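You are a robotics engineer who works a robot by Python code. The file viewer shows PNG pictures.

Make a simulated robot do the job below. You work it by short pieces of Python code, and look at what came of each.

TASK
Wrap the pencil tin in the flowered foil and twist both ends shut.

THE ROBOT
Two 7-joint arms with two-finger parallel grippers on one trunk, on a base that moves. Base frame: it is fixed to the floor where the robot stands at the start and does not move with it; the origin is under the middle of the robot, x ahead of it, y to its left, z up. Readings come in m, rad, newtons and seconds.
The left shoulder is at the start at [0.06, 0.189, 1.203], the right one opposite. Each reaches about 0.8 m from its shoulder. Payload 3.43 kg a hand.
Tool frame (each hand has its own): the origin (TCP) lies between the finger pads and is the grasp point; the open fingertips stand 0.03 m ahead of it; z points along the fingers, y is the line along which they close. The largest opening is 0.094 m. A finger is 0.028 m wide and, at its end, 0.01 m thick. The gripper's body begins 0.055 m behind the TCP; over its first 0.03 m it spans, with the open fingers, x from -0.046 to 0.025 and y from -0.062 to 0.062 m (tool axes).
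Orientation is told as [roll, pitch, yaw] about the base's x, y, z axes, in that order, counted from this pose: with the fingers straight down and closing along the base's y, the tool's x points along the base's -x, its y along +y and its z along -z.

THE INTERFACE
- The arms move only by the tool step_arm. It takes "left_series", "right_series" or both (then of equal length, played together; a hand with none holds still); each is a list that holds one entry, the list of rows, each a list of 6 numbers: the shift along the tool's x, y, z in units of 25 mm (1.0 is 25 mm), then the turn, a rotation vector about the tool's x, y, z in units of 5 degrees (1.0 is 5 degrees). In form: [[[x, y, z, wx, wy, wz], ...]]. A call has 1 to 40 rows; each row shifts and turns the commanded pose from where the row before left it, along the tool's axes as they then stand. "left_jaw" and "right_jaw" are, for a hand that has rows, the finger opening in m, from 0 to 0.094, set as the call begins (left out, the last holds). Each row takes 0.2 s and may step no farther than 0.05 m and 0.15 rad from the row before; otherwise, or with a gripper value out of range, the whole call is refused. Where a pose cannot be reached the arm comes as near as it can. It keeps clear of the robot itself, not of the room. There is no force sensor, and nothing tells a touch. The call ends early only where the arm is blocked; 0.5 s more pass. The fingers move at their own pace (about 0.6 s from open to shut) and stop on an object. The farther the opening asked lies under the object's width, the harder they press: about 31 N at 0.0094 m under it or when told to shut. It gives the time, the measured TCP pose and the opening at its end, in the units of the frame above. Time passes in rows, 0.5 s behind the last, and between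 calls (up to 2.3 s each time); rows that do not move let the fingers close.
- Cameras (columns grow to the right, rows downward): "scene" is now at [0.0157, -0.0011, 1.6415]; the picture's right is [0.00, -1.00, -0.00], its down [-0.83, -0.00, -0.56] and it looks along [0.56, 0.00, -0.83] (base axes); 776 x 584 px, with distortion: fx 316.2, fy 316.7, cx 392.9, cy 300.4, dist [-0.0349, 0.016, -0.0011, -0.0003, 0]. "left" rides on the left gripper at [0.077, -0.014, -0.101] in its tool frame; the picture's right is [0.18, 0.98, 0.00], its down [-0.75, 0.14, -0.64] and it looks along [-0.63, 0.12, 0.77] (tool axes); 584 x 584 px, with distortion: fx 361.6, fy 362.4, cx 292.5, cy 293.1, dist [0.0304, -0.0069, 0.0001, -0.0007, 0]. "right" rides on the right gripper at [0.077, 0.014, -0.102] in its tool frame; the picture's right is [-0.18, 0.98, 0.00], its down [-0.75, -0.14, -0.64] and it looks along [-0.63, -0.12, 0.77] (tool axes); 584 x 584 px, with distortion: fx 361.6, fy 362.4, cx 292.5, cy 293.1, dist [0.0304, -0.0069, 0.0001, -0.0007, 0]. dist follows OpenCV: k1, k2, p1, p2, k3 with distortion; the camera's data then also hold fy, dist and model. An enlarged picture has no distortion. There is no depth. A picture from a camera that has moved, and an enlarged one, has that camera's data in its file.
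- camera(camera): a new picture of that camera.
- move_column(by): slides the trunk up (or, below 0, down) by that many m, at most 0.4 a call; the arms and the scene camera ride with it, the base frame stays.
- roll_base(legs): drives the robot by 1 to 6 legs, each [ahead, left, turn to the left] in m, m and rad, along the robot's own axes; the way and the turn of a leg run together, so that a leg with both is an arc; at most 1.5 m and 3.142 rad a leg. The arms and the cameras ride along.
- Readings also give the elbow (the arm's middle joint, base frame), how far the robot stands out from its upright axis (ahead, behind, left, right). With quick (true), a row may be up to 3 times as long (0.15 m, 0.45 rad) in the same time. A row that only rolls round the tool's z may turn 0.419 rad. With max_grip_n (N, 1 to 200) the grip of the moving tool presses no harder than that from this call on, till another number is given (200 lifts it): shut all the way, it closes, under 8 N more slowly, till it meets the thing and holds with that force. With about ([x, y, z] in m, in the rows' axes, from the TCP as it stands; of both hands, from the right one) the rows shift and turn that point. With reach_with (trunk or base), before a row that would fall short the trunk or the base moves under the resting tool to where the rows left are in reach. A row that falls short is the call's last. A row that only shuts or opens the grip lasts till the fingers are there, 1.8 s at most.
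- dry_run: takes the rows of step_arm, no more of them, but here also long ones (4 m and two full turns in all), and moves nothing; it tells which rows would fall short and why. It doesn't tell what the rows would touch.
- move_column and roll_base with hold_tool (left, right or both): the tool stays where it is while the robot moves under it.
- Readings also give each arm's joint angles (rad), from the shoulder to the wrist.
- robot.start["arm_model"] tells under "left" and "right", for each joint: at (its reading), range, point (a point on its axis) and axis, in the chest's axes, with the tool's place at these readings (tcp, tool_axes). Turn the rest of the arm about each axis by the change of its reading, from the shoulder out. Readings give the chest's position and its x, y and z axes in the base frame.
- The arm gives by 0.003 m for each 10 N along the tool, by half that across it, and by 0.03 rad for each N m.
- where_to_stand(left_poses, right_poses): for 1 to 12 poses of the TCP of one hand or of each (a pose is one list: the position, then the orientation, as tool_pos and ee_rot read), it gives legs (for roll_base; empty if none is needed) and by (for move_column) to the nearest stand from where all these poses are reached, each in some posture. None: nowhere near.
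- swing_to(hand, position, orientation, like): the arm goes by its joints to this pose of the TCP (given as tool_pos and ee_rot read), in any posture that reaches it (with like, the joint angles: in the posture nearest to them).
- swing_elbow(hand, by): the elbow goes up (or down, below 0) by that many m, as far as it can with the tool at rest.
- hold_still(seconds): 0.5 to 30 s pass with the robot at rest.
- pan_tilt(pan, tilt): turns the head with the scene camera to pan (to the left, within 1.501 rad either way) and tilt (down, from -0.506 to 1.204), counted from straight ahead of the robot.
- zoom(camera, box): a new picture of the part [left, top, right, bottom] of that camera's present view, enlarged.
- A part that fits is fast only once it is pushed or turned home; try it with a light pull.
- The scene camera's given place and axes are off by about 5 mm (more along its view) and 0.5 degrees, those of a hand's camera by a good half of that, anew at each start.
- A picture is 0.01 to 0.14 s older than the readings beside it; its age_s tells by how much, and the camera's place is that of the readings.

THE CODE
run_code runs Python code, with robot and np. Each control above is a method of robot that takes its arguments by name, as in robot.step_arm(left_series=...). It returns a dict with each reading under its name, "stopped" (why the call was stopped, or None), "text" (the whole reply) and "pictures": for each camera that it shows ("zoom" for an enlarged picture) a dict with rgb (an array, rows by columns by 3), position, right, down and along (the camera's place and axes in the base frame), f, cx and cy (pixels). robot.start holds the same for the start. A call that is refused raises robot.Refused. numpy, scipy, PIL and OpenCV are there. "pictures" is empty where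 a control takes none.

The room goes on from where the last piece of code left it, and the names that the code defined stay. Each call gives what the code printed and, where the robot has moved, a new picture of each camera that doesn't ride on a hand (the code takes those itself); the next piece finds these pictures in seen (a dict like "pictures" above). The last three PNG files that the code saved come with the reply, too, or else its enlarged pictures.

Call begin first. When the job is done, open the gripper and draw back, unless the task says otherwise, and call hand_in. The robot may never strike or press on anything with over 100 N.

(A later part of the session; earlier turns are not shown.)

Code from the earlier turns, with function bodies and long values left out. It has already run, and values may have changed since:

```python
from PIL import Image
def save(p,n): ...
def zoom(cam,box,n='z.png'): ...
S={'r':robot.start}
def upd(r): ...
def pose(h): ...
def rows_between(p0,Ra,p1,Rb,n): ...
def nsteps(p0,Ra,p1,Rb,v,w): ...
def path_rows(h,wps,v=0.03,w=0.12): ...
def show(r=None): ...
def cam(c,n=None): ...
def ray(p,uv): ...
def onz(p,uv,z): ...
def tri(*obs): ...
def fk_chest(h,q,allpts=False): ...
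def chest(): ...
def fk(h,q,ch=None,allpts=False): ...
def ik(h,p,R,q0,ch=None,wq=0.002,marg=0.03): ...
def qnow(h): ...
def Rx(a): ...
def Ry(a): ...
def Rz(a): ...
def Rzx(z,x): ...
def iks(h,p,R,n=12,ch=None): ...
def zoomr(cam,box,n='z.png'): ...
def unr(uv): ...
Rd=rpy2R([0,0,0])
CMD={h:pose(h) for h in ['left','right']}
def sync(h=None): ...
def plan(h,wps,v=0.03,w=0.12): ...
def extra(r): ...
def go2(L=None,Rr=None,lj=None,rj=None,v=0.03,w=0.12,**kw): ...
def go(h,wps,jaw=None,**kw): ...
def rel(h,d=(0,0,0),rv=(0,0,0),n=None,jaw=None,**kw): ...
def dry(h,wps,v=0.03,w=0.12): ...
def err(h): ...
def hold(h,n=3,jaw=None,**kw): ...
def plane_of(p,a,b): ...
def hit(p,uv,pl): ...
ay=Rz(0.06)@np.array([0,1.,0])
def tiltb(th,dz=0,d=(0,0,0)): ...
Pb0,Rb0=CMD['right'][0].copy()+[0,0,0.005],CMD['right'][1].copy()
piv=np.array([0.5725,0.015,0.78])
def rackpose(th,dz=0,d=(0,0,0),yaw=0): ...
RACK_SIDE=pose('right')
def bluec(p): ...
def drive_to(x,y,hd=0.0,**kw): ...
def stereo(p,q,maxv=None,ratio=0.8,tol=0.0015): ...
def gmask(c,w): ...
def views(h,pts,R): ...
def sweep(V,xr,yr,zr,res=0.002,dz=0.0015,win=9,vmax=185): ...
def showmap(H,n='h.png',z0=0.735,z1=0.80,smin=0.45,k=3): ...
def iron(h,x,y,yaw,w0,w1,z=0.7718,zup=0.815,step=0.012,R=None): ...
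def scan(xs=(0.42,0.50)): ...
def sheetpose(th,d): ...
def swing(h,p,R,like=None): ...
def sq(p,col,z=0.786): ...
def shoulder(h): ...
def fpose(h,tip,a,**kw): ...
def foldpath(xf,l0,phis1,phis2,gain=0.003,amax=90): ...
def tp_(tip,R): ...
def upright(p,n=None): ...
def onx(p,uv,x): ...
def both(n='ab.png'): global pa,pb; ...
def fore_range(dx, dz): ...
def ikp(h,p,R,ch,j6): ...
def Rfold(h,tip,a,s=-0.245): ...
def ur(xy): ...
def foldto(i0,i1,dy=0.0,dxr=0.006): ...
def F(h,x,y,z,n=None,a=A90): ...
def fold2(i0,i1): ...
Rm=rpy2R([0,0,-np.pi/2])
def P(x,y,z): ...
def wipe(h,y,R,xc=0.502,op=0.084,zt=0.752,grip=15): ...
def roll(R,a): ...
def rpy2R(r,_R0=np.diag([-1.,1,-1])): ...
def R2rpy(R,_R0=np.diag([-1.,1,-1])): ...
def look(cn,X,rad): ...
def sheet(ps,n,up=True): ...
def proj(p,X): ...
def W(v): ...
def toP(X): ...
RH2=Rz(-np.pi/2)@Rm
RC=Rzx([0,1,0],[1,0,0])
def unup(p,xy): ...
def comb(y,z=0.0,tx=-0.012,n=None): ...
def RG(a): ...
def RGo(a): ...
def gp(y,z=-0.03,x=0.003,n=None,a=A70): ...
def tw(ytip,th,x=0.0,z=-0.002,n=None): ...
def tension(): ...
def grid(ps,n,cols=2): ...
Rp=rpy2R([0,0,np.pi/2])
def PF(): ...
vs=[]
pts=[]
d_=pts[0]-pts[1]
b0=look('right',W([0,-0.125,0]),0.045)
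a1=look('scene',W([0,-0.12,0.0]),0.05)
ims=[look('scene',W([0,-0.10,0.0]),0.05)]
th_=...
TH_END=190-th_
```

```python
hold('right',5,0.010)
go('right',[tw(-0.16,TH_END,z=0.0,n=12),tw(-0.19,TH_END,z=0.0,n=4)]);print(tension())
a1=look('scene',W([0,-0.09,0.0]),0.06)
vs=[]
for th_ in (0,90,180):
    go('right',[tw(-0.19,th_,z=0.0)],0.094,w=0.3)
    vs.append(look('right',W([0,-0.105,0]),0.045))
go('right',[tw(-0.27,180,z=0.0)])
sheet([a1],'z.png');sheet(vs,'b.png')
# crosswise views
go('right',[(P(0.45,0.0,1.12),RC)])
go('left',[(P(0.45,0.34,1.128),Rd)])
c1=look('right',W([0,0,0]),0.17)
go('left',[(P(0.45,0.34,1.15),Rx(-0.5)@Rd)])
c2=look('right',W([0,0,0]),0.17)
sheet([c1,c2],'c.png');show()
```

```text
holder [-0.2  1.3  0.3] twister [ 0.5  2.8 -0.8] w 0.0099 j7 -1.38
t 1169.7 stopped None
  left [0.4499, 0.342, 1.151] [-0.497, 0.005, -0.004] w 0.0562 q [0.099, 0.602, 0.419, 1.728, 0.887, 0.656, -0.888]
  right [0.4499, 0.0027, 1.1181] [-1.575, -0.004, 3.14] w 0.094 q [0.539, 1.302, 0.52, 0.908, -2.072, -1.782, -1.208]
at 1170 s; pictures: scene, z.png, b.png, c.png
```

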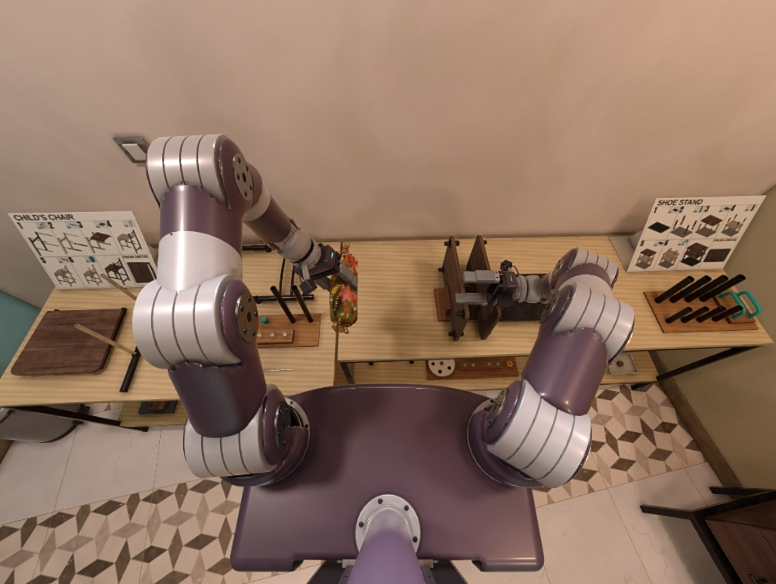

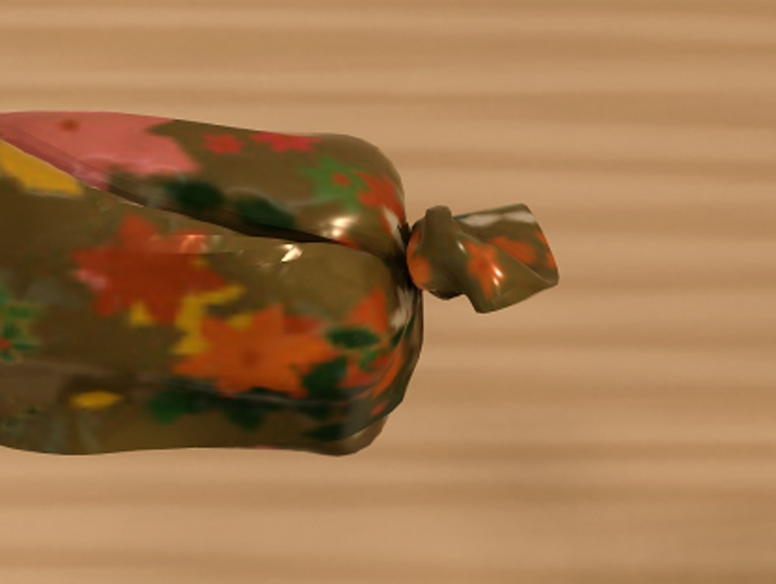

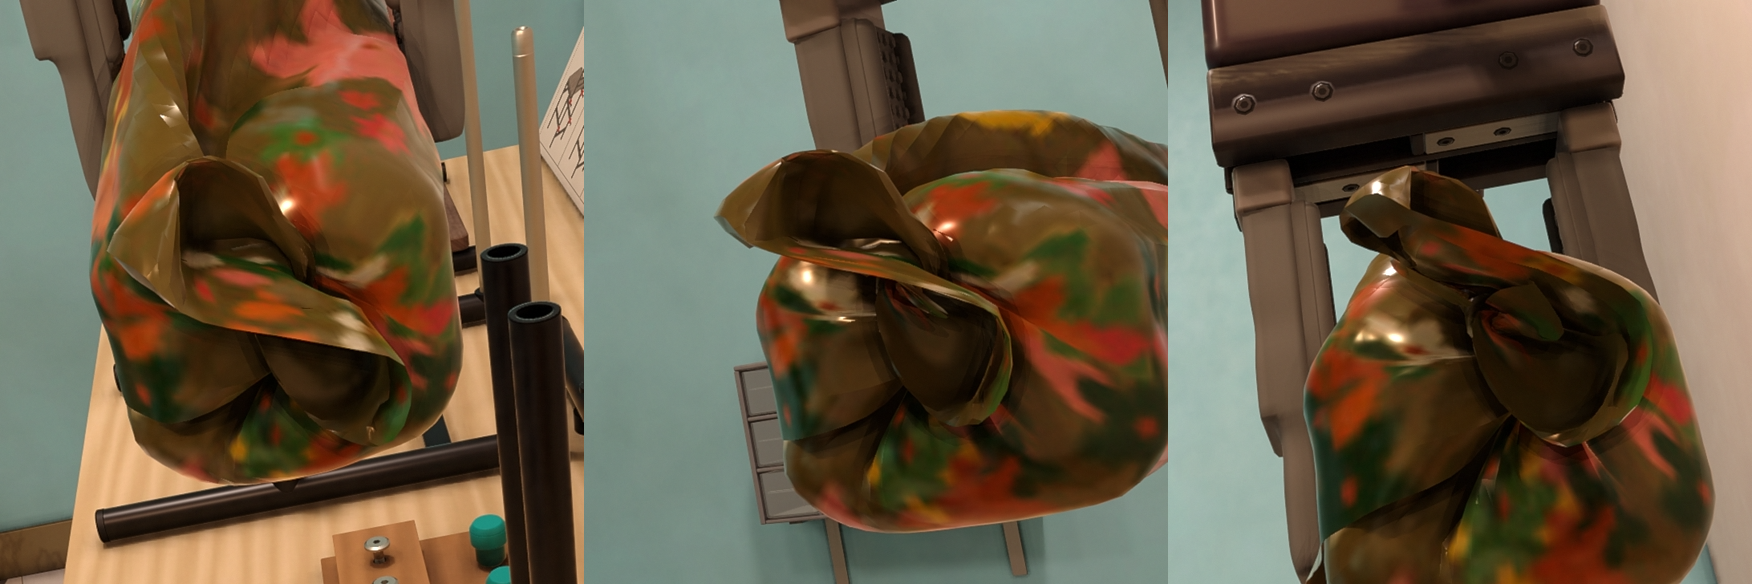

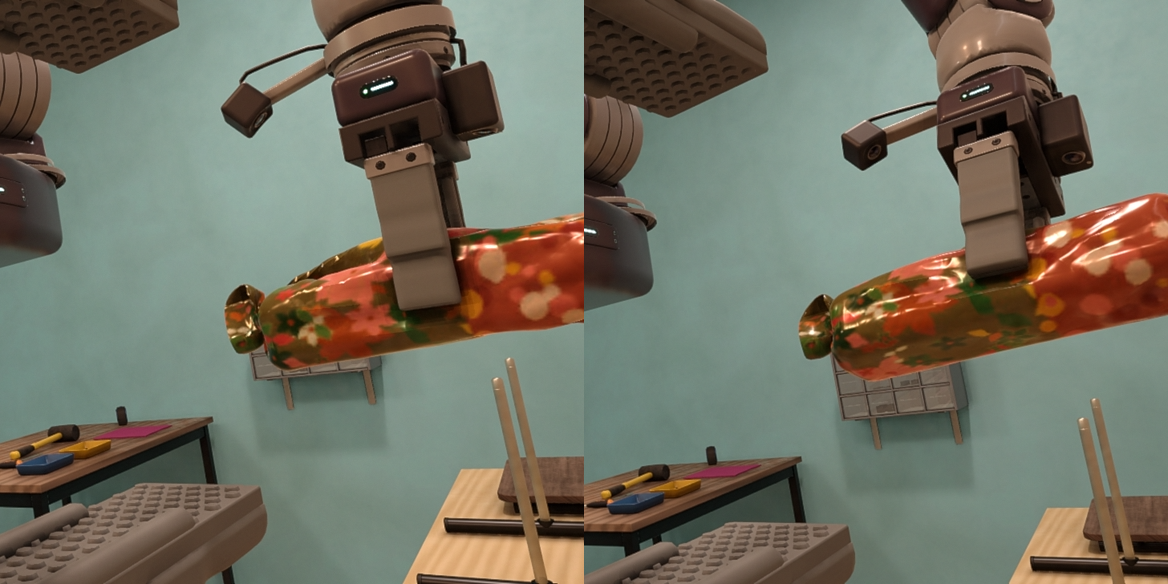

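```python
go('left',[(P(0.45,0.34,1.128),Rd),(P(0.46,0.33,1.128),Rm)])
a0=look('scene',W([0,0,0]),0.13)
go('left',[(P(0.44,0.31,1.128),Rz(-np.pi/4)@Rm),(P(0.43,0.275,1.128),RH2)])
go('right',[(P(0.50,0.03,1.125),RC)])
c1=look('right',W([0,0,0]),0.15)
go('right',[(P(0.44,0.08,1.125),RC)])
c2=look('right',P(0.36,0.275,1.11),0.09)
go('right',[(P(0.54,0.08,1.125),RC)])
c3=look('right',P(0.50,0.275,1.11),0.09)
sheet([c1,c2,c3],'c.png');sheet([a0],'z.png');show()
```

```text
t 1180.3 stopped None
  left [0.429, 0.2761, 1.1284] [-0.002, -0.001, -3.142] w 0.0563 q [-0.339, 0.642, 0.323, 1.805, -0.009, 0.37, -2.796]
  right [0.5399, 0.0833, 1.1243] [-1.575, -0.007, -3.135] w 0.094 q [0.302, 1.484, 0.339, 0.698, -1.822, -1.751, -0.969]
at 1180 s; pictures: scene, c.png, z.png
```

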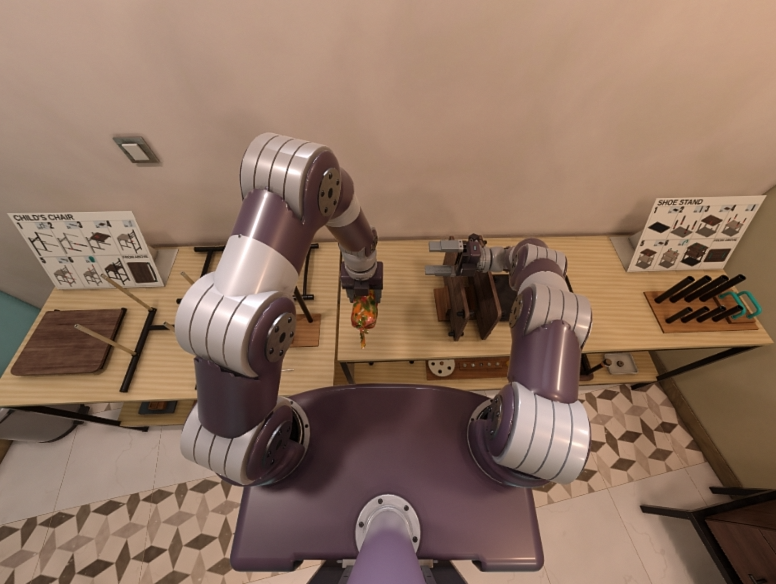

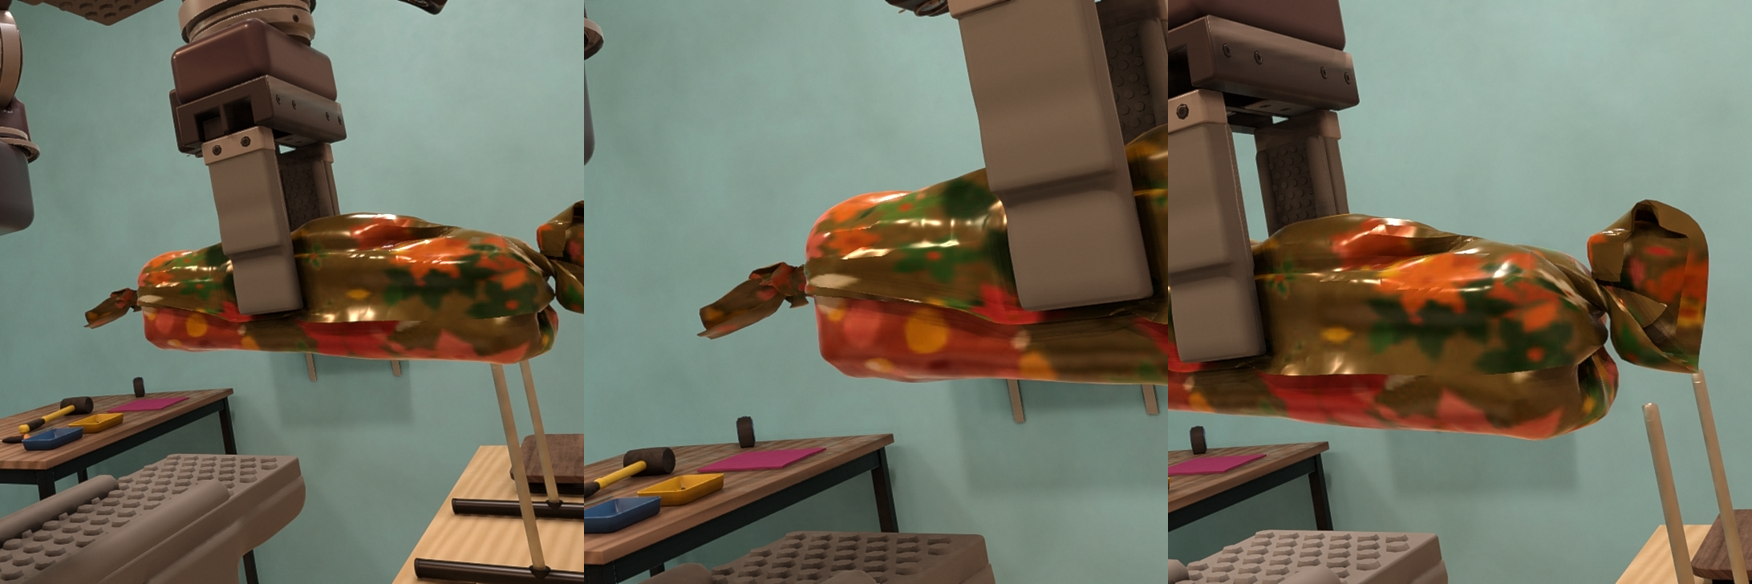

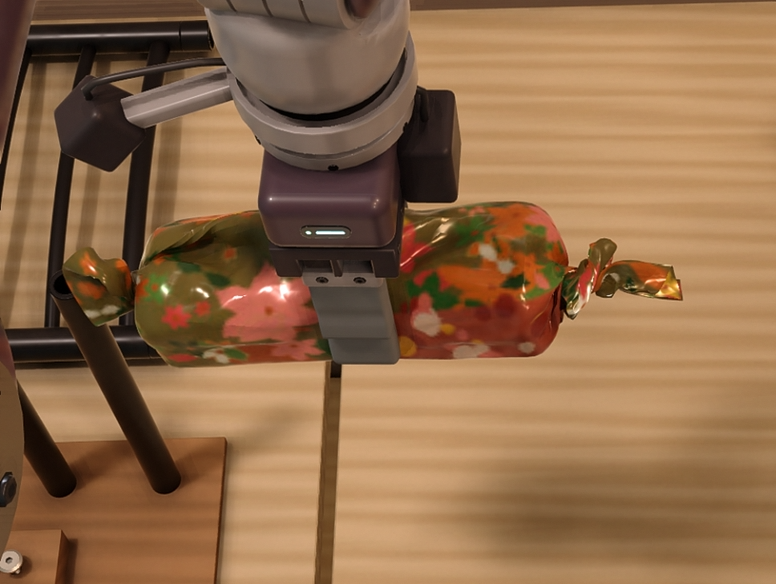

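```python
go('right',[(P(0.44,-0.04,1.2),RC)],0.045)
p_=P(0.39,-0.06,1.28)
q_,e1,e2=ik('right',p_,Rp,[0.258,0.37,-0.05,2.2,0,0.61,-1.83]);print(q_.round(2),e1,e2)
go('left',[(P(0.44,0.31,1.128),Rz(-np.pi/4)@Rm),(P(0.46,0.34,1.128),Rm),(P(0.50,0.34,1.128),Rd)])
r=swing('right',p_,Rp,like=q_);show()
r=upd(robot.move_column(by=-0.2));sync();print(extra(r));show()
print(CMD['left'][1].round(3))
go('left',[(P(0.565,0.32,0.86),Rd)])
show()
sheet([look('scene',P(0.56,0.25,0.78),0.22)],'z.png')
```

```text
[ 0.26  0.36 -0.07  2.18 -0.    0.67 -1.83] 1.2694755414325986e-06 9.387693790953482e-06
[] None
t 1191.1 stopped None
  left [0.5003, 0.3425, 1.1296] [0.002, 0.006, 0.003] w 0.0563 q [-0.14, 0.735, 0.468, 1.419, -0.003, 0.522, 0.143]
  right [0.3909, -0.0601, 1.281] [0.002, -0.001, 1.571] w 0.0454 q [0.26, 0.178, 0.363, 1.967, 0.002, 0.632, -1.831]
[]
t 1194.1 stopped None
  left [0.4994, 0.3409, 0.9296] [0.002, 0.006, 0.003] w 0.0563 q [-0.141, 0.721, 0.475, 1.419, -0.003, 0.531, 0.145]
  right [0.3896, -0.0602, 1.0794] [0.004, -0.001, 1.571] w 0.0454 q [0.26, 0.168, 0.365, 1.963, 0.003, 0.648, -1.833]
[[-1.    -0.003 -0.006]
 [-0.003  1.     0.002]
 [ 0.006  0.002 -1.   ]]
t 1196.1 stopped None
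  left [0.5658, 0.3198, 0.8591] [-0.003, -0.004, -0.006] w 0.0562 q [-0.162, 1.124, 0.333, 1.021, 0.007, 0.656, 0.15]
  right [0.3901, -0.0605, 1.0791] [0.004, -0.001, 1.571] w 0.0454 q [0.26, 0.168, 0.365, 1.963, 0.003, 0.648, -1.833]
at 1196 s; pictures: scene, z.png
```

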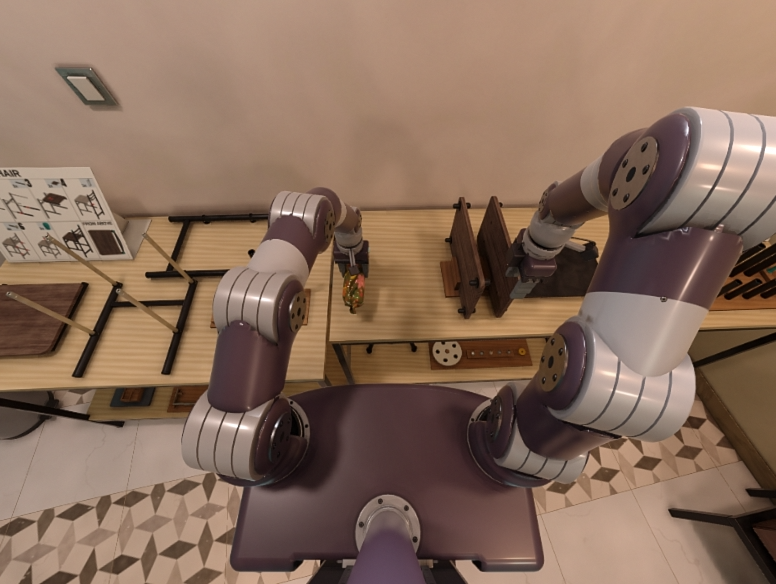

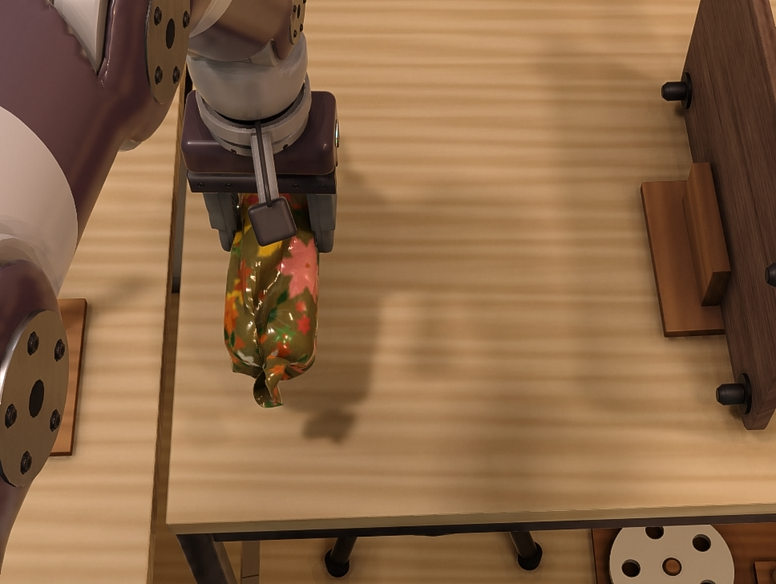

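```python
go('left',[(P(0.565,0.32,0.792),Rd,10)]);show()
for z_ in (0.788,0.785,0.783):
    go('left',[(P(0.565,0.32,z_),Rd,1)]);print(z_,pose('left')[0])
hold('left',5,0.08)
go('left',[(P(0.565,0.32,0.87),Rd,8),(P(0.55,0.40,1.03),Rd)])
show()
sheet([look('scene',P(0.565,0.32,0.77),0.15)],'z.png')
print(piv,Pb0,Rb0.round(3),ay)
try: print(RACK_SIDE)
except Exception as e: print(e)
```

```text
t 1198.5 stopped None
  left [0.5661, 0.3187, 0.7927] [-0.003, 0.002, -0.01] w 0.0562 q [-0.164, 1.351, 0.293, 0.857, 0.007, 0.639, 0.15]
  right [0.391, -0.0605, 1.079] [0.004, -0.001, 1.571] w 0.0454 q [0.26, 0.168, 0.365, 1.963, 0.003, 0.648, -1.833]
0.788 [0.5668 0.3189 0.7898]
0.785 [0.5661 0.3204 0.7892]
0.783 [0.5664 0.3202 0.7887]
t 1204.6 stopped None
  left [0.5495, 0.3998, 1.0296] [-0.003, -0.005, -0.009] w 0.0803 q [-0.003, 0.667, 0.326, 1.3, 0.003, 0.843, -0.009]
  right [0.3882, -0.0598, 1.0811] [0.004, -0.001, 1.571] w 0.0454 q [0.26, 0.169, 0.365, 1.962, 0.003, 0.649, -1.833]
[0.5725 0.015  0.78  ] [0.5725 0.015  0.937 ] [[ 0.06  -0.998  0.   ]
 [-0.998 -0.06   0.   ]
 [ 0.     0.    -1.   ]] [-0.06    0.9982  0.    ]
(array([ 0.614 , -0.0105,  0.9361]), array([[-0.998 , -0.063 ,  0.0003],
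       [-0.063 ,  0.9978, -0.02  ],
       [ 0.001 , -0.02  , -0.9998]]))
at 1205 s; pictures: scene, z.png
```

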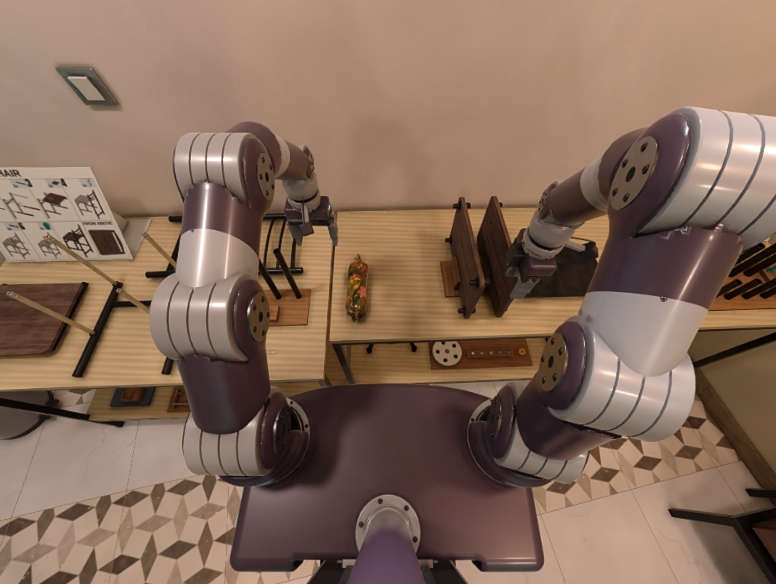

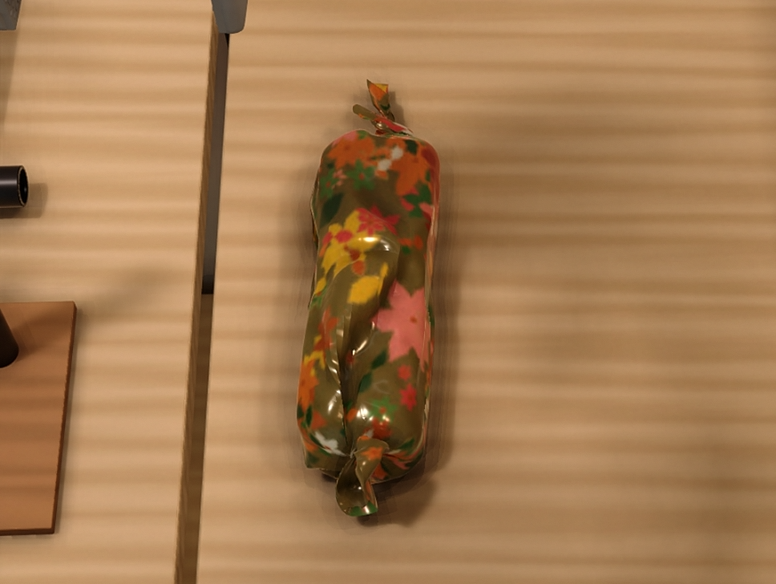

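```python
go('left',[(P(0.40,0.56,1.06),Rd)])
r=upd(robot.roll_base(legs=[[0.0,-0.213,0.0]]));sync();print(extra(r),r['robot x, y, heading'])
r=drive_to(0.078,0.0,0.0)
D=np.array([0.04,-0.026,0])
pg,Rg=rackpose(0,-0.005,D,-1.57);print(pg,R2rpy(Rg))
go('right',[(P(0.55,-0.05,1.06),Rg),(pg+[0,0,0.09],Rg)],0.045,max_grip_n=200)
show()
v1=robot.camera(camera='right')['pictures']['right']
sheet([v1],'b.png');sheet([look('scene',P(0.6,0.0,0.85),0.25)],'z.png')
```

```text
[] [0.0127, -0.0018, -0.001]
[] [0.0768, -0.0005, 0.002]
[ 0.6125 -0.011   0.932 ] [0.     0.     0.0608]
t 1215.2 stopped None
  left [0.4663, 0.3474, 1.059] [-0.004, -0.001, -0.011] w 0.0803 q [0.454, 0.241, 0.475, 1.763, 0.005, 0.66, -0.466]
  right [0.6138, -0.0137, 1.0234] [0.005, -0.002, 0.061] w 0.0454 q [-0.351, 0.831, 0.19, 1.211, 0.003, 0.902, 0.284]
at 1215 s; pictures: scene, b.png, z.png
```

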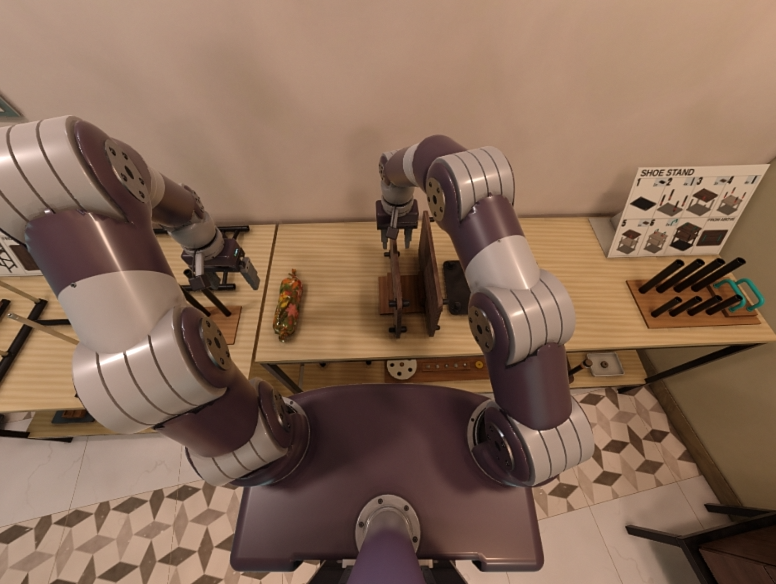

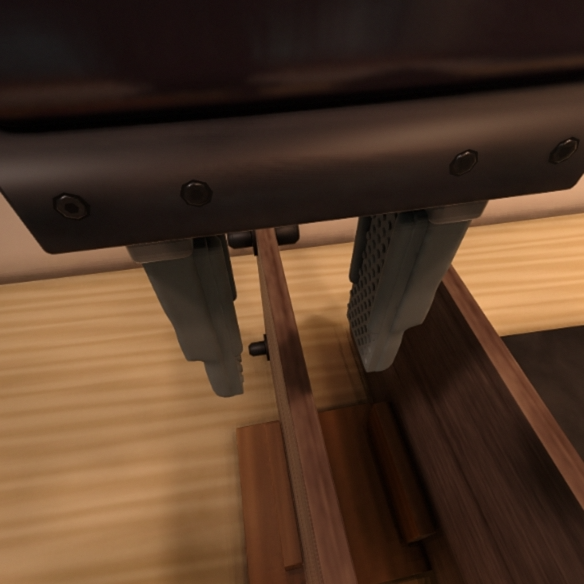

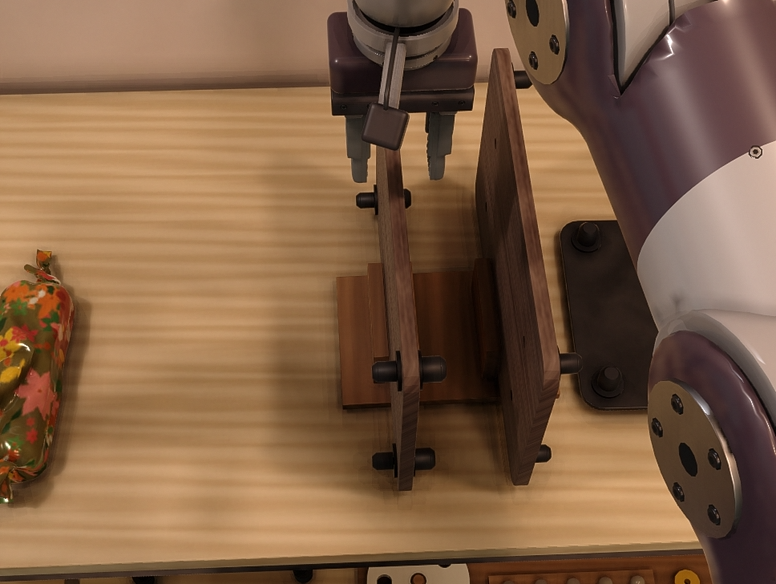

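```python
go('right',[(pg+[0,0,0.045],Rg,5)])
b0=robot.camera(camera='right')['pictures']['right']
go('right',[(pg,Rg,6)])
b1=robot.camera(camera='right')['pictures']['right']
hold('right',6,0.0);show();print(err('right'))
r=go('right',[rackpose(0,0,D,-1.57)+(3,)]);print(err('right'))
r=go('right',[rackpose(-0.08,0,D,-1.57)+(6,)]);print(err('right'))
r=go('right',[rackpose(-0.08,0.004,D,-1.57)+(3,)]);print(err('right'))
b2=robot.camera(camera='right')['pictures']['right']
sheet([b0,b1,b2],'b.png');sheet([look('scene',P(0.6,-0.05,0.85),0.25)],'z.png')
```

```text
t 1219.8 stopped None
  left [0.4663, 0.3474, 1.059] [-0.004, -0.001, -0.011] w 0.0803 q [0.454, 0.241, 0.475, 1.763, 0.005, 0.66, -0.466]
  right [0.6149, -0.0124, 0.9313] [0.001, -0.002, 0.063] w 0.0164 q [-0.353, 1.004, 0.241, 1.133, 0.0, 0.759, 0.288]
(array([ 0.0024, -0.0014, -0.0007]), array([ 0.0011, -0.0019,  0.0022]))
(array([ 0.0025, -0.001 , -0.0017]), array([ 0.0022, -0.0029,  0.0002]))
(array([ 0.0023, -0.004 , -0.0002]), array([ 0.018 ,  0.0011, -0.0018]))
(array([ 0.0013, -0.0023, -0.0053]), array([ 0.024 ,  0.0004, -0.0028]))
at 1223 s; pictures: scene, b.png, z.png
```

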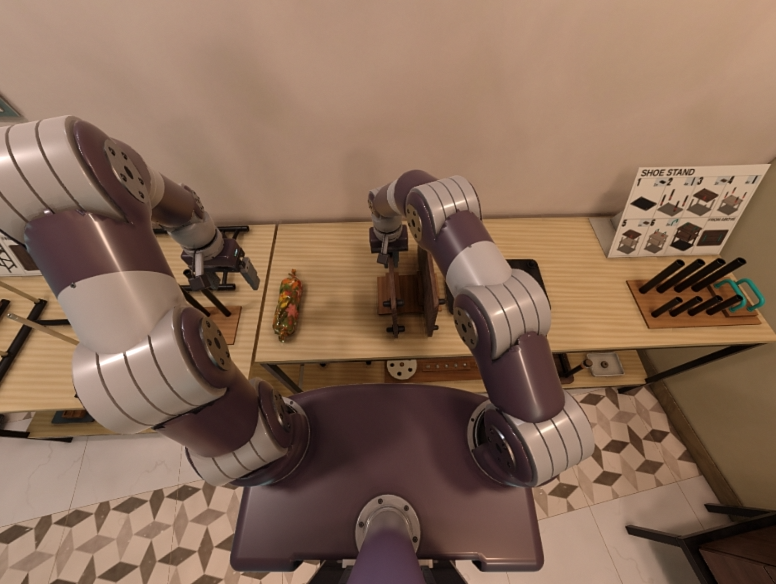

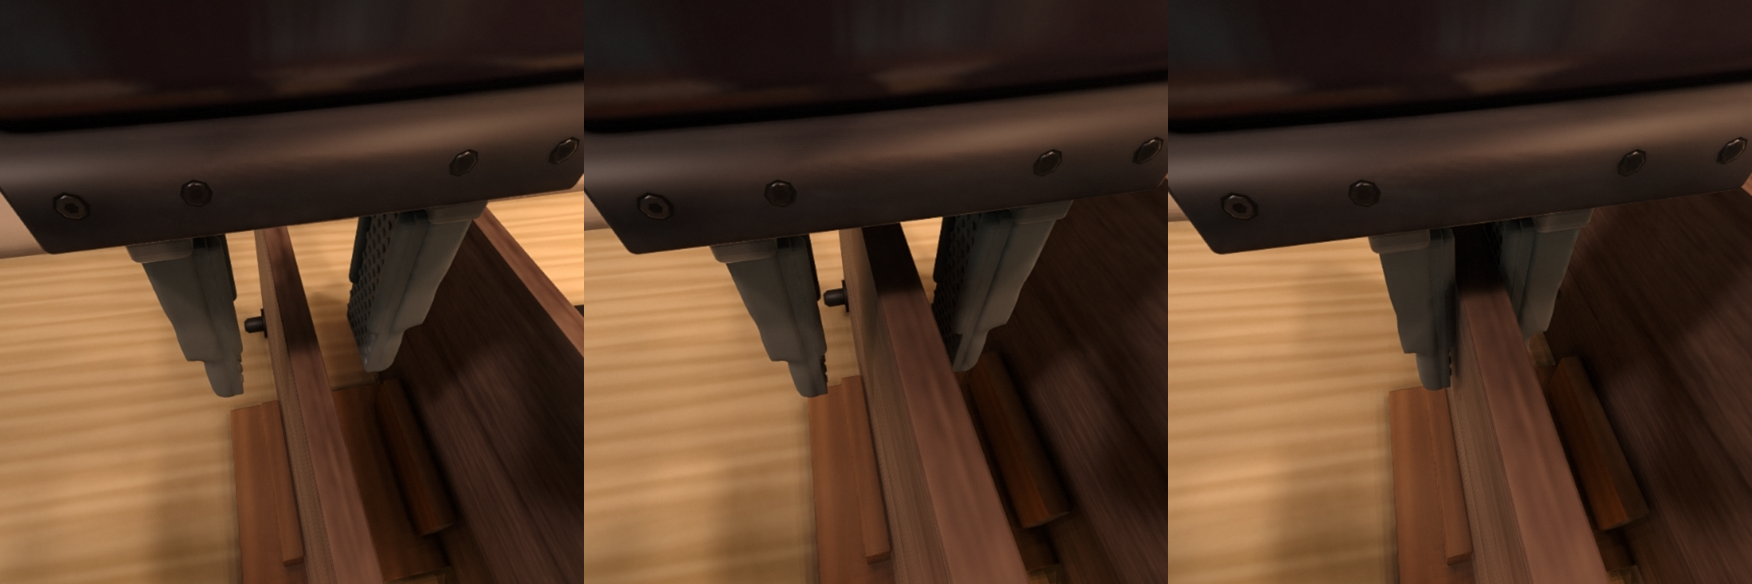

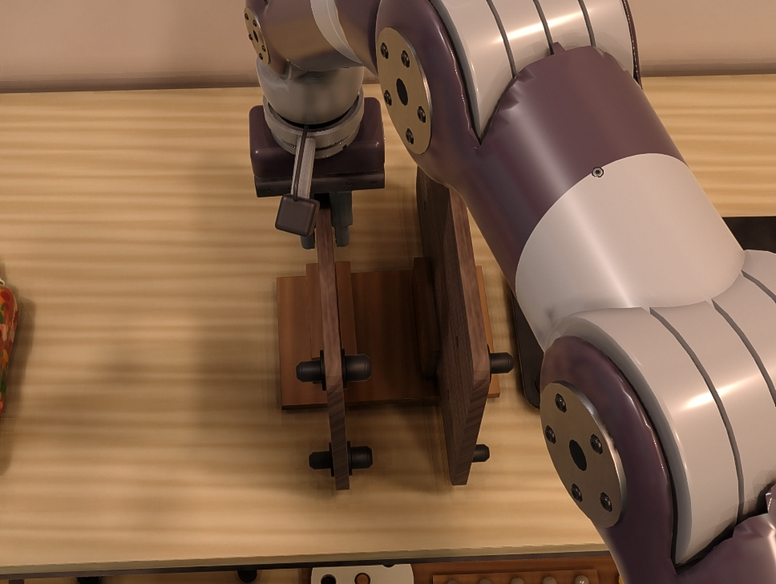

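```python
for d_,yw,n_ in [((0.03,0.012,0),-1.57,10),((0.022,0.016,0),-1.23,10),((0.015,0.018,0),-0.9,10)]:
    r=go('right',[rackpose(-0.08,0.004,d_,yw)+(n_,)]);print(yw,err('right'),S['r']['right_gripper_width'])
    if r['bad']:break
sheet([robot.camera(camera='right')['pictures']['right']],'b.png');sheet([look('scene',P(0.6,0.03,0.85),0.28)],'z.png')
```

```text
-1.57 (array([ 0.0023, -0.0029, -0.005 ]), array([ 0.0261, -0.0004, -0.0018])) 0.0165
-1.23 (array([ 0.0011, -0.0034, -0.0058]), array([0.0238, 0.0079, 0.0002])) 0.0172
-0.9 (array([ 0.0025, -0.0033, -0.0045]), array([ 0.0235,  0.0157, -0.0027])) 0.017
at 1230 s; pictures: scene, b.png, z.png
```

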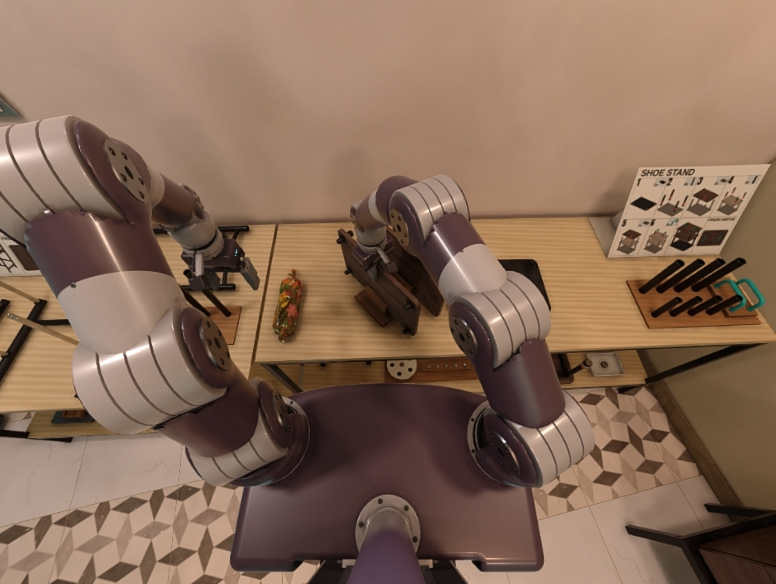

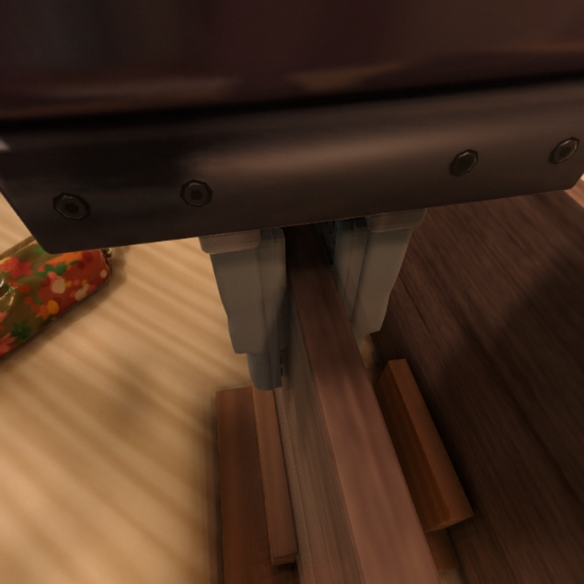

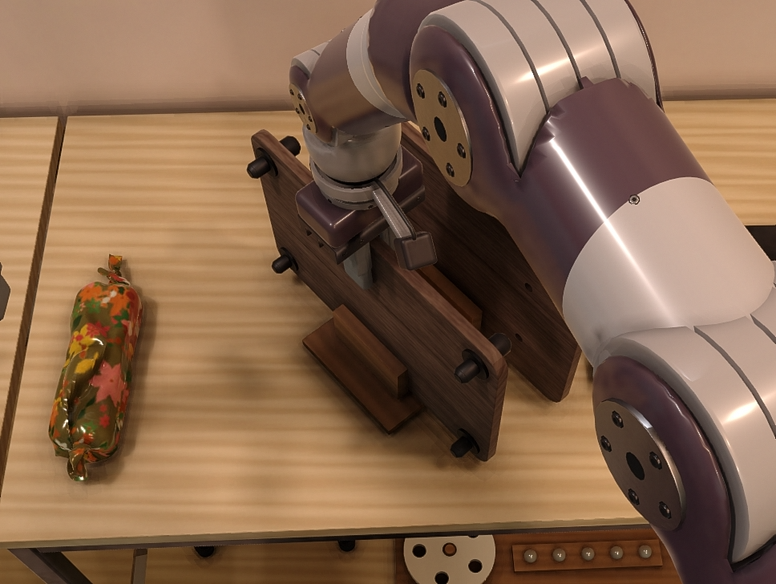

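```python
for d_,yw,n_ in [((0.008,0.018,0),-0.55,10),((0.002,0.014,0),-0.2,10),((0.0,0.013,0),0.0,8)]:
    r=go('right',[rackpose(-0.08,0.004,d_,yw)+(n_,)]);print(yw,err('right'),S['r']['right_gripper_width'])
    if r['bad']:break
if not r['bad']:
    d_=(0,0.013,0)
    go('right',[rackpose(-0.08,0.0,d_,0)+(3,)]);print(err('right'))
    go('right',[rackpose(0,0.0,d_,0)+(6,)]);print(err('right'))
    go('right',[rackpose(0,-0.004,d_,0)+(3,)]);print(err('right'))
sheet([robot.camera(camera='right')['pictures']['right']],'b.png');sheet([look('scene',P(0.6,0.03,0.85),0.28)],'z.png');show()
```

```text
-0.55 (array([ 0.0008, -0.0021, -0.0055]), array([ 0.0176,  0.0201, -0.0047])) 0.0176
-0.2 (array([ 0.0017, -0.0016, -0.0037]), array([ 0.01  ,  0.0268, -0.0087])) 0.0175
0.0 (array([ 0.002 , -0.0028, -0.0046]), array([ 0.0046,  0.0243, -0.0067])) 0.0176
(array([ 0.0018, -0.0028, -0.0007]), array([ 0.0047,  0.0233, -0.0067]))
(array([ 0.0005, -0.0032, -0.0047]), array([-0.0057,  0.0117, -0.0018]))
(array([ 0.0009, -0.0027, -0.0011]), array([-0.0068,  0.0136, -0.0028]))
t 1240.0 stopped None
  left [0.4645, 0.3476, 1.0585] [-0.002, -0.003, -0.011] w 0.0803 q [0.452, 0.243, 0.475, 1.763, 0.005, 0.66, -0.466]
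  right [0.5734, 0.0253, 0.9319] [0.014, 0.006, 1.628] w 0.0163 q [-0.456, 0.934, 0.276, 1.236, 0.002, 0.709, -1.176]
at 1240 s; pictures: scene, b.png, z.png
```

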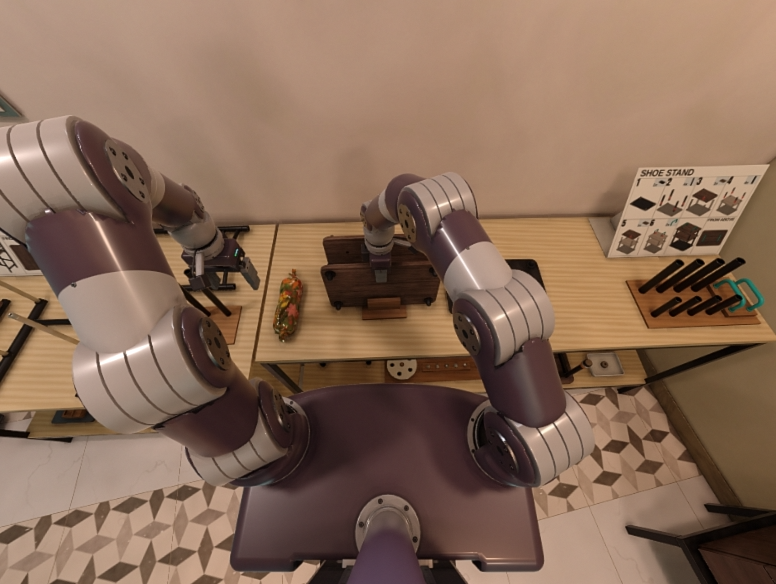

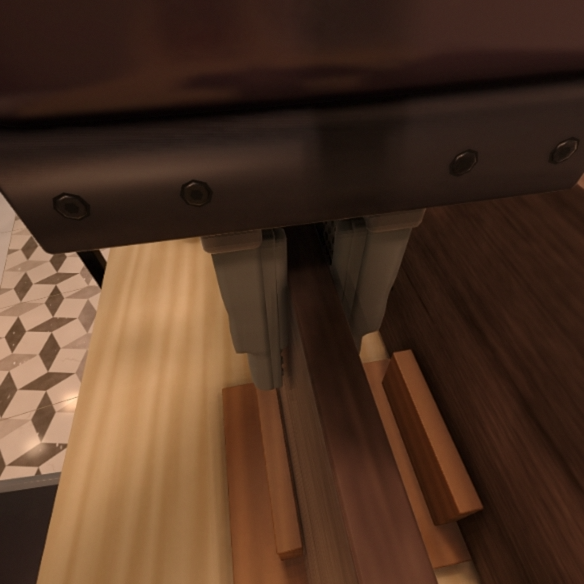

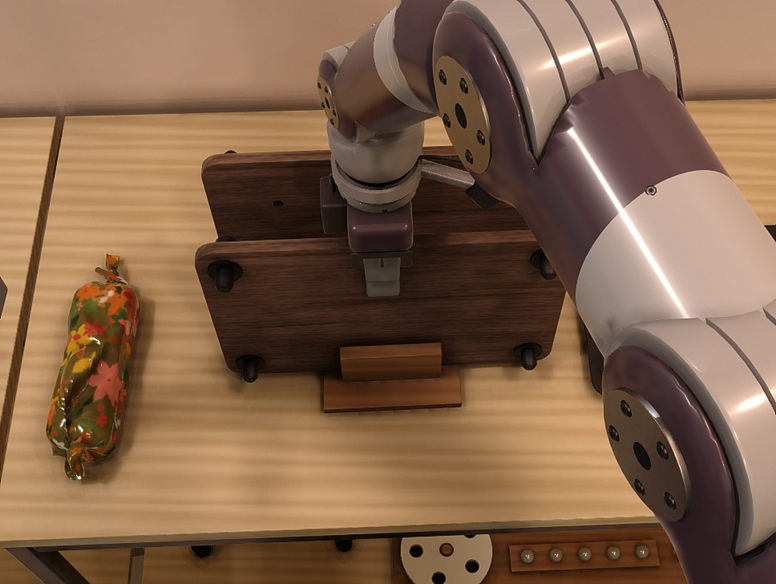

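```python
hold('right',5,0.045)
p_,R_=CMD['right']
go('right',[(p_+[0,0,0.10],R_,8),(P(0.50,-0.15,1.07),R_),(P(0.40,-0.36,1.06),Rd)])
go('left',[(P(0.40,0.42,1.06),Rd)])
r=drive_to(0.0,0.0,0.0)
st=robot.start;print(st['head pan, tilt'],st['chest position'],S['r']['chest position'])
r=upd(robot.pan_tilt(pan=float(st['head pan, tilt'][0]),tilt=float(st['head pan, tilt'][1])));sync()
p0=st['pictures']['scene'];p1=robot.camera(camera='scene')['pictures']['scene']
print(p0['position'],p1['position'],p0['along'],p1['along'])
box=(230,190,580,380)
A_=[np.array(Image.fromarray(p['rgb']).crop(box).resize((1400,760),Image.LANCZOS)) for p in (p0,p1)]
Image.fromarray(np.vstack(A_)).save('cmp.png')
Image.fromarray(np.vstack([p0['rgb'],p1['rgb']])).save('cmp2.png')
```

```text
[] [-0.0002, 0.0067, -0.006]
[0.002, 0.969] [0.0019, -0.0019, 1.2017] [0.001, 0.0008, 1.2052]
[ 0.0157 -0.0011  1.6415] [0.0146 0.0018 1.6444] [ 0.5647  0.0011 -0.8253] [ 0.5646 -0.0018 -0.8254]
at 1252 s; pictures: scene, cmp.png, cmp2.png
```

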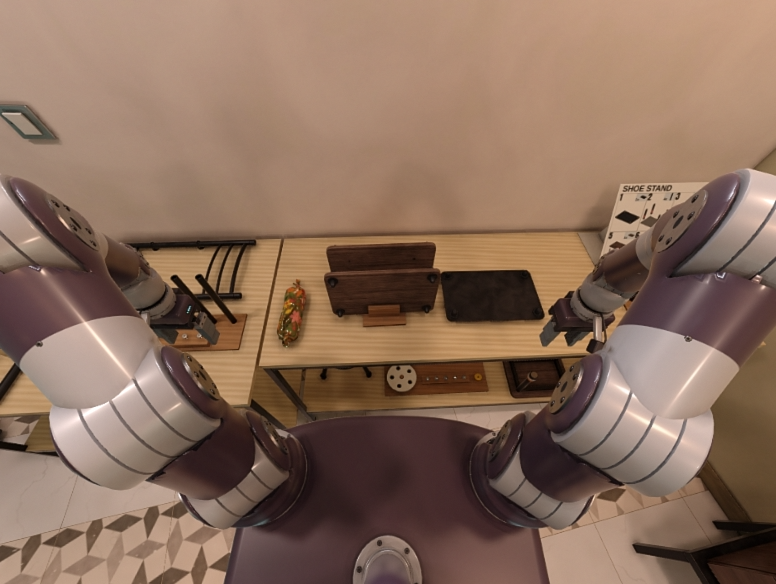

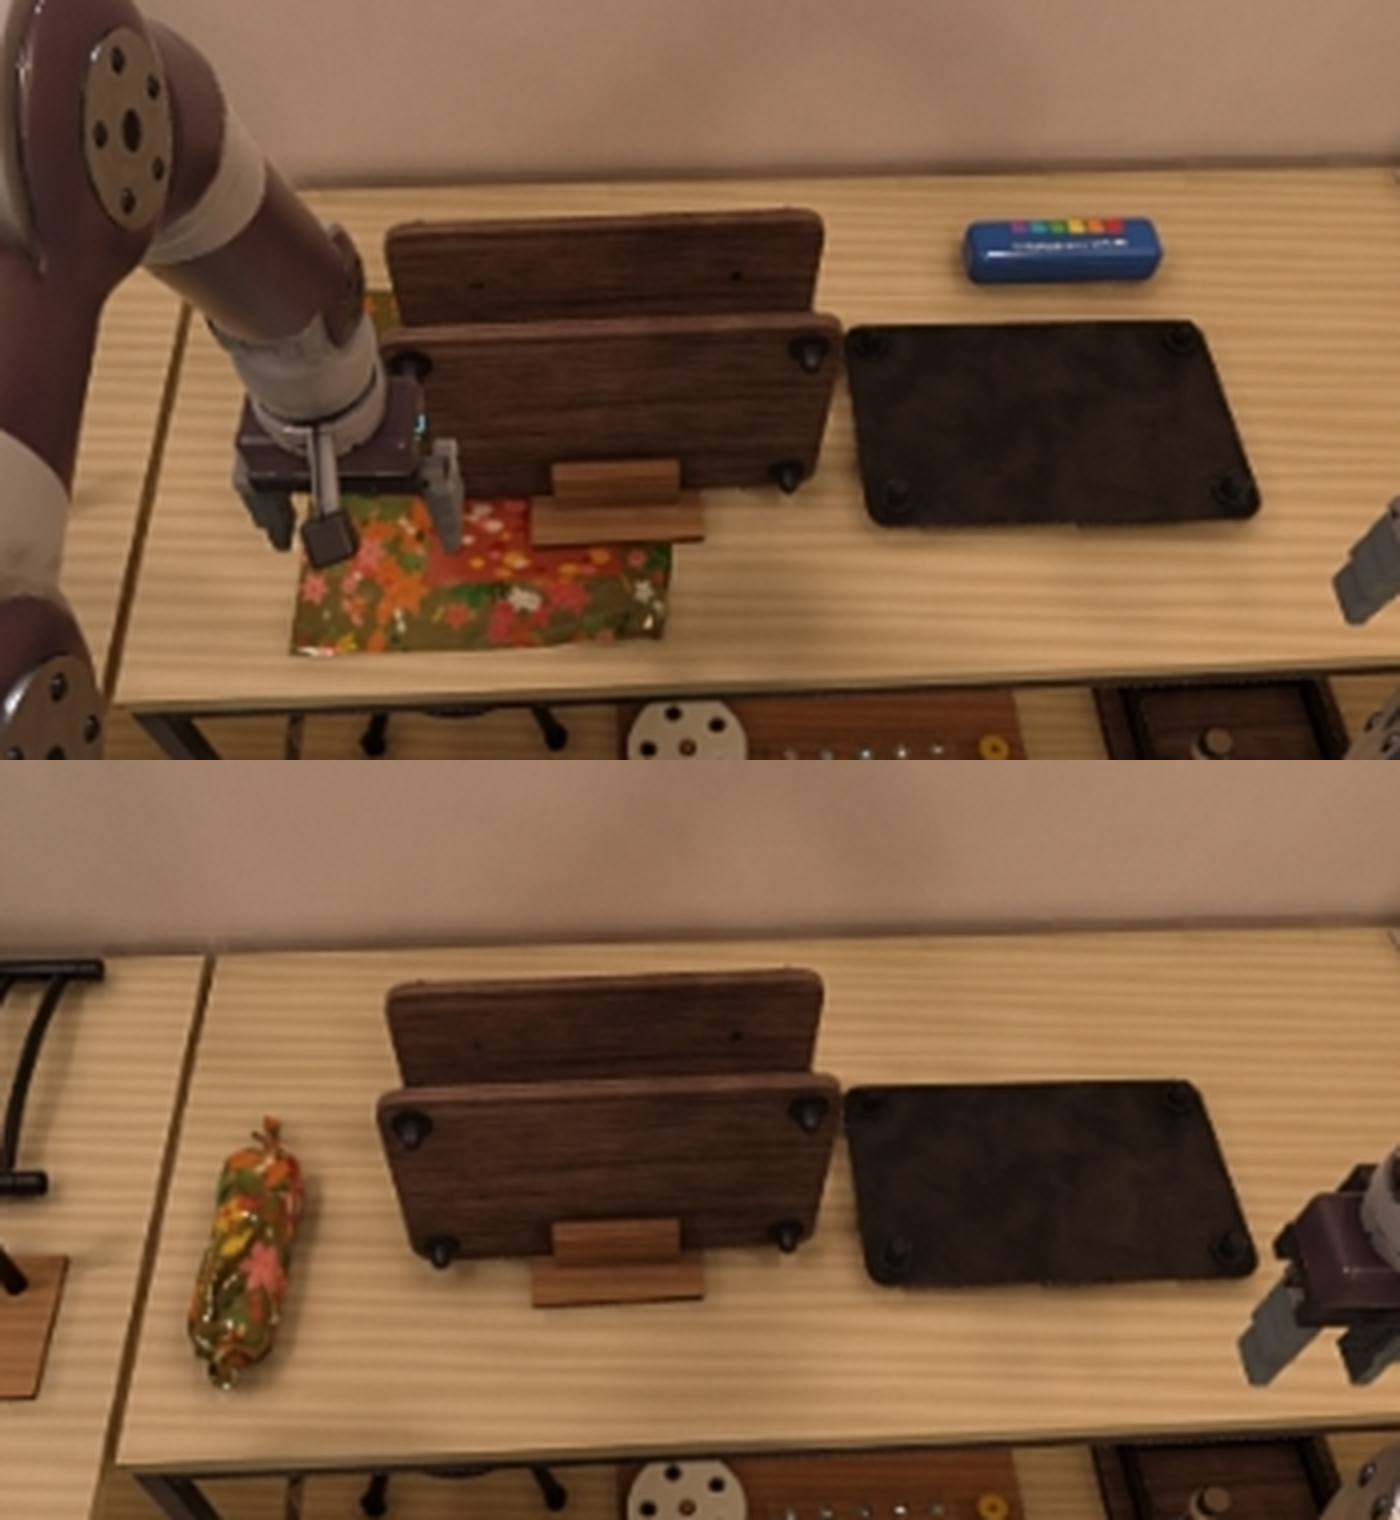

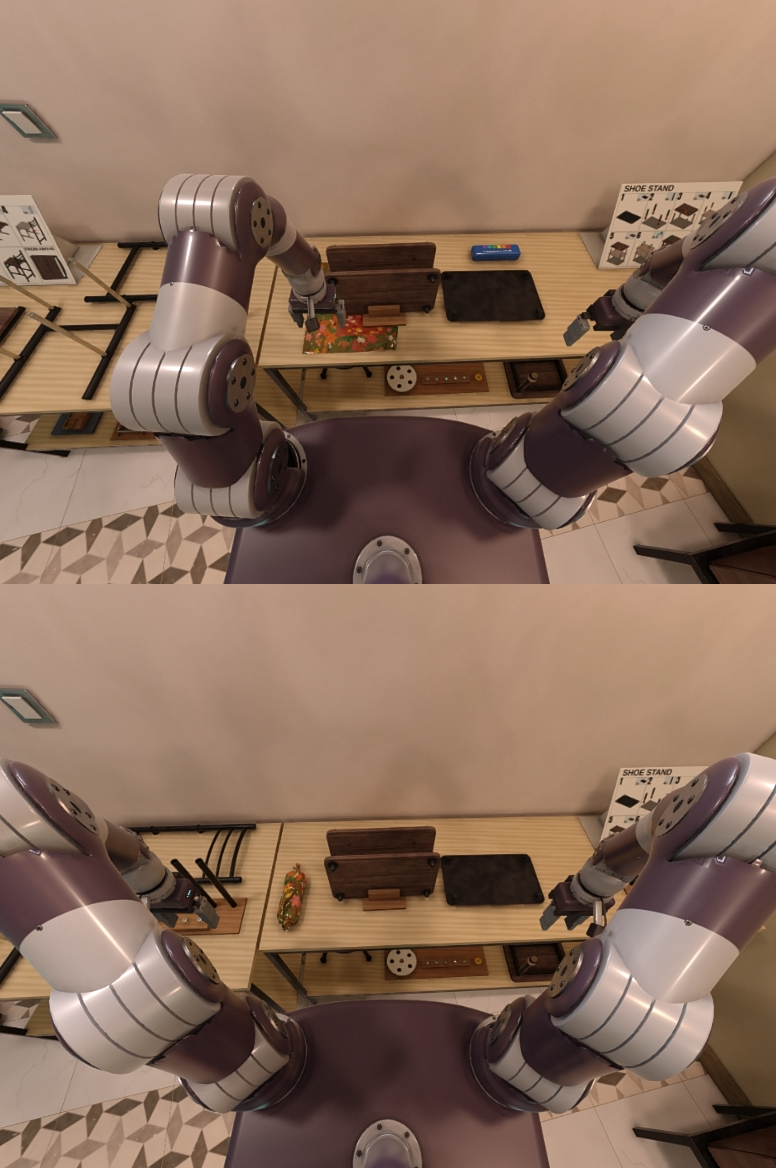

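```python
go2([(P(0.52,0.33,0.98),Rd)],[(None,None,4)],lj=0.094,rj=0.094)
r=upd(robot.hold_still(seconds=10));sync()
v1=look('left',P(0.47,0.32,0.765),0.06)
v2=look('left',P(0.67,0.32,0.765),0.06)
go('left',[(P(0.38,0.48,1.08),Rd)])
sheet([v1,v2],'b.png')
sheet([look('scene',P(0.565,0.32,0.77),0.15)],'z.png');show()
```

```text
t 1267.8 stopped None
  left [0.378, 0.4811, 1.0784] [0.002, -0.004, 0.006] w 0.0939 q [0.745, 0.415, 0.375, 1.503, 0.002, 0.843, -0.738]
  right [0.3244, -0.3613, 1.0582] [0.003, -0.005, 0.003] w 0.0939 q [0.586, 0.152, 0.445, 1.984, 0.01, 0.555, -0.6]
at 1268 s; pictures: scene, b.png, z.png
```

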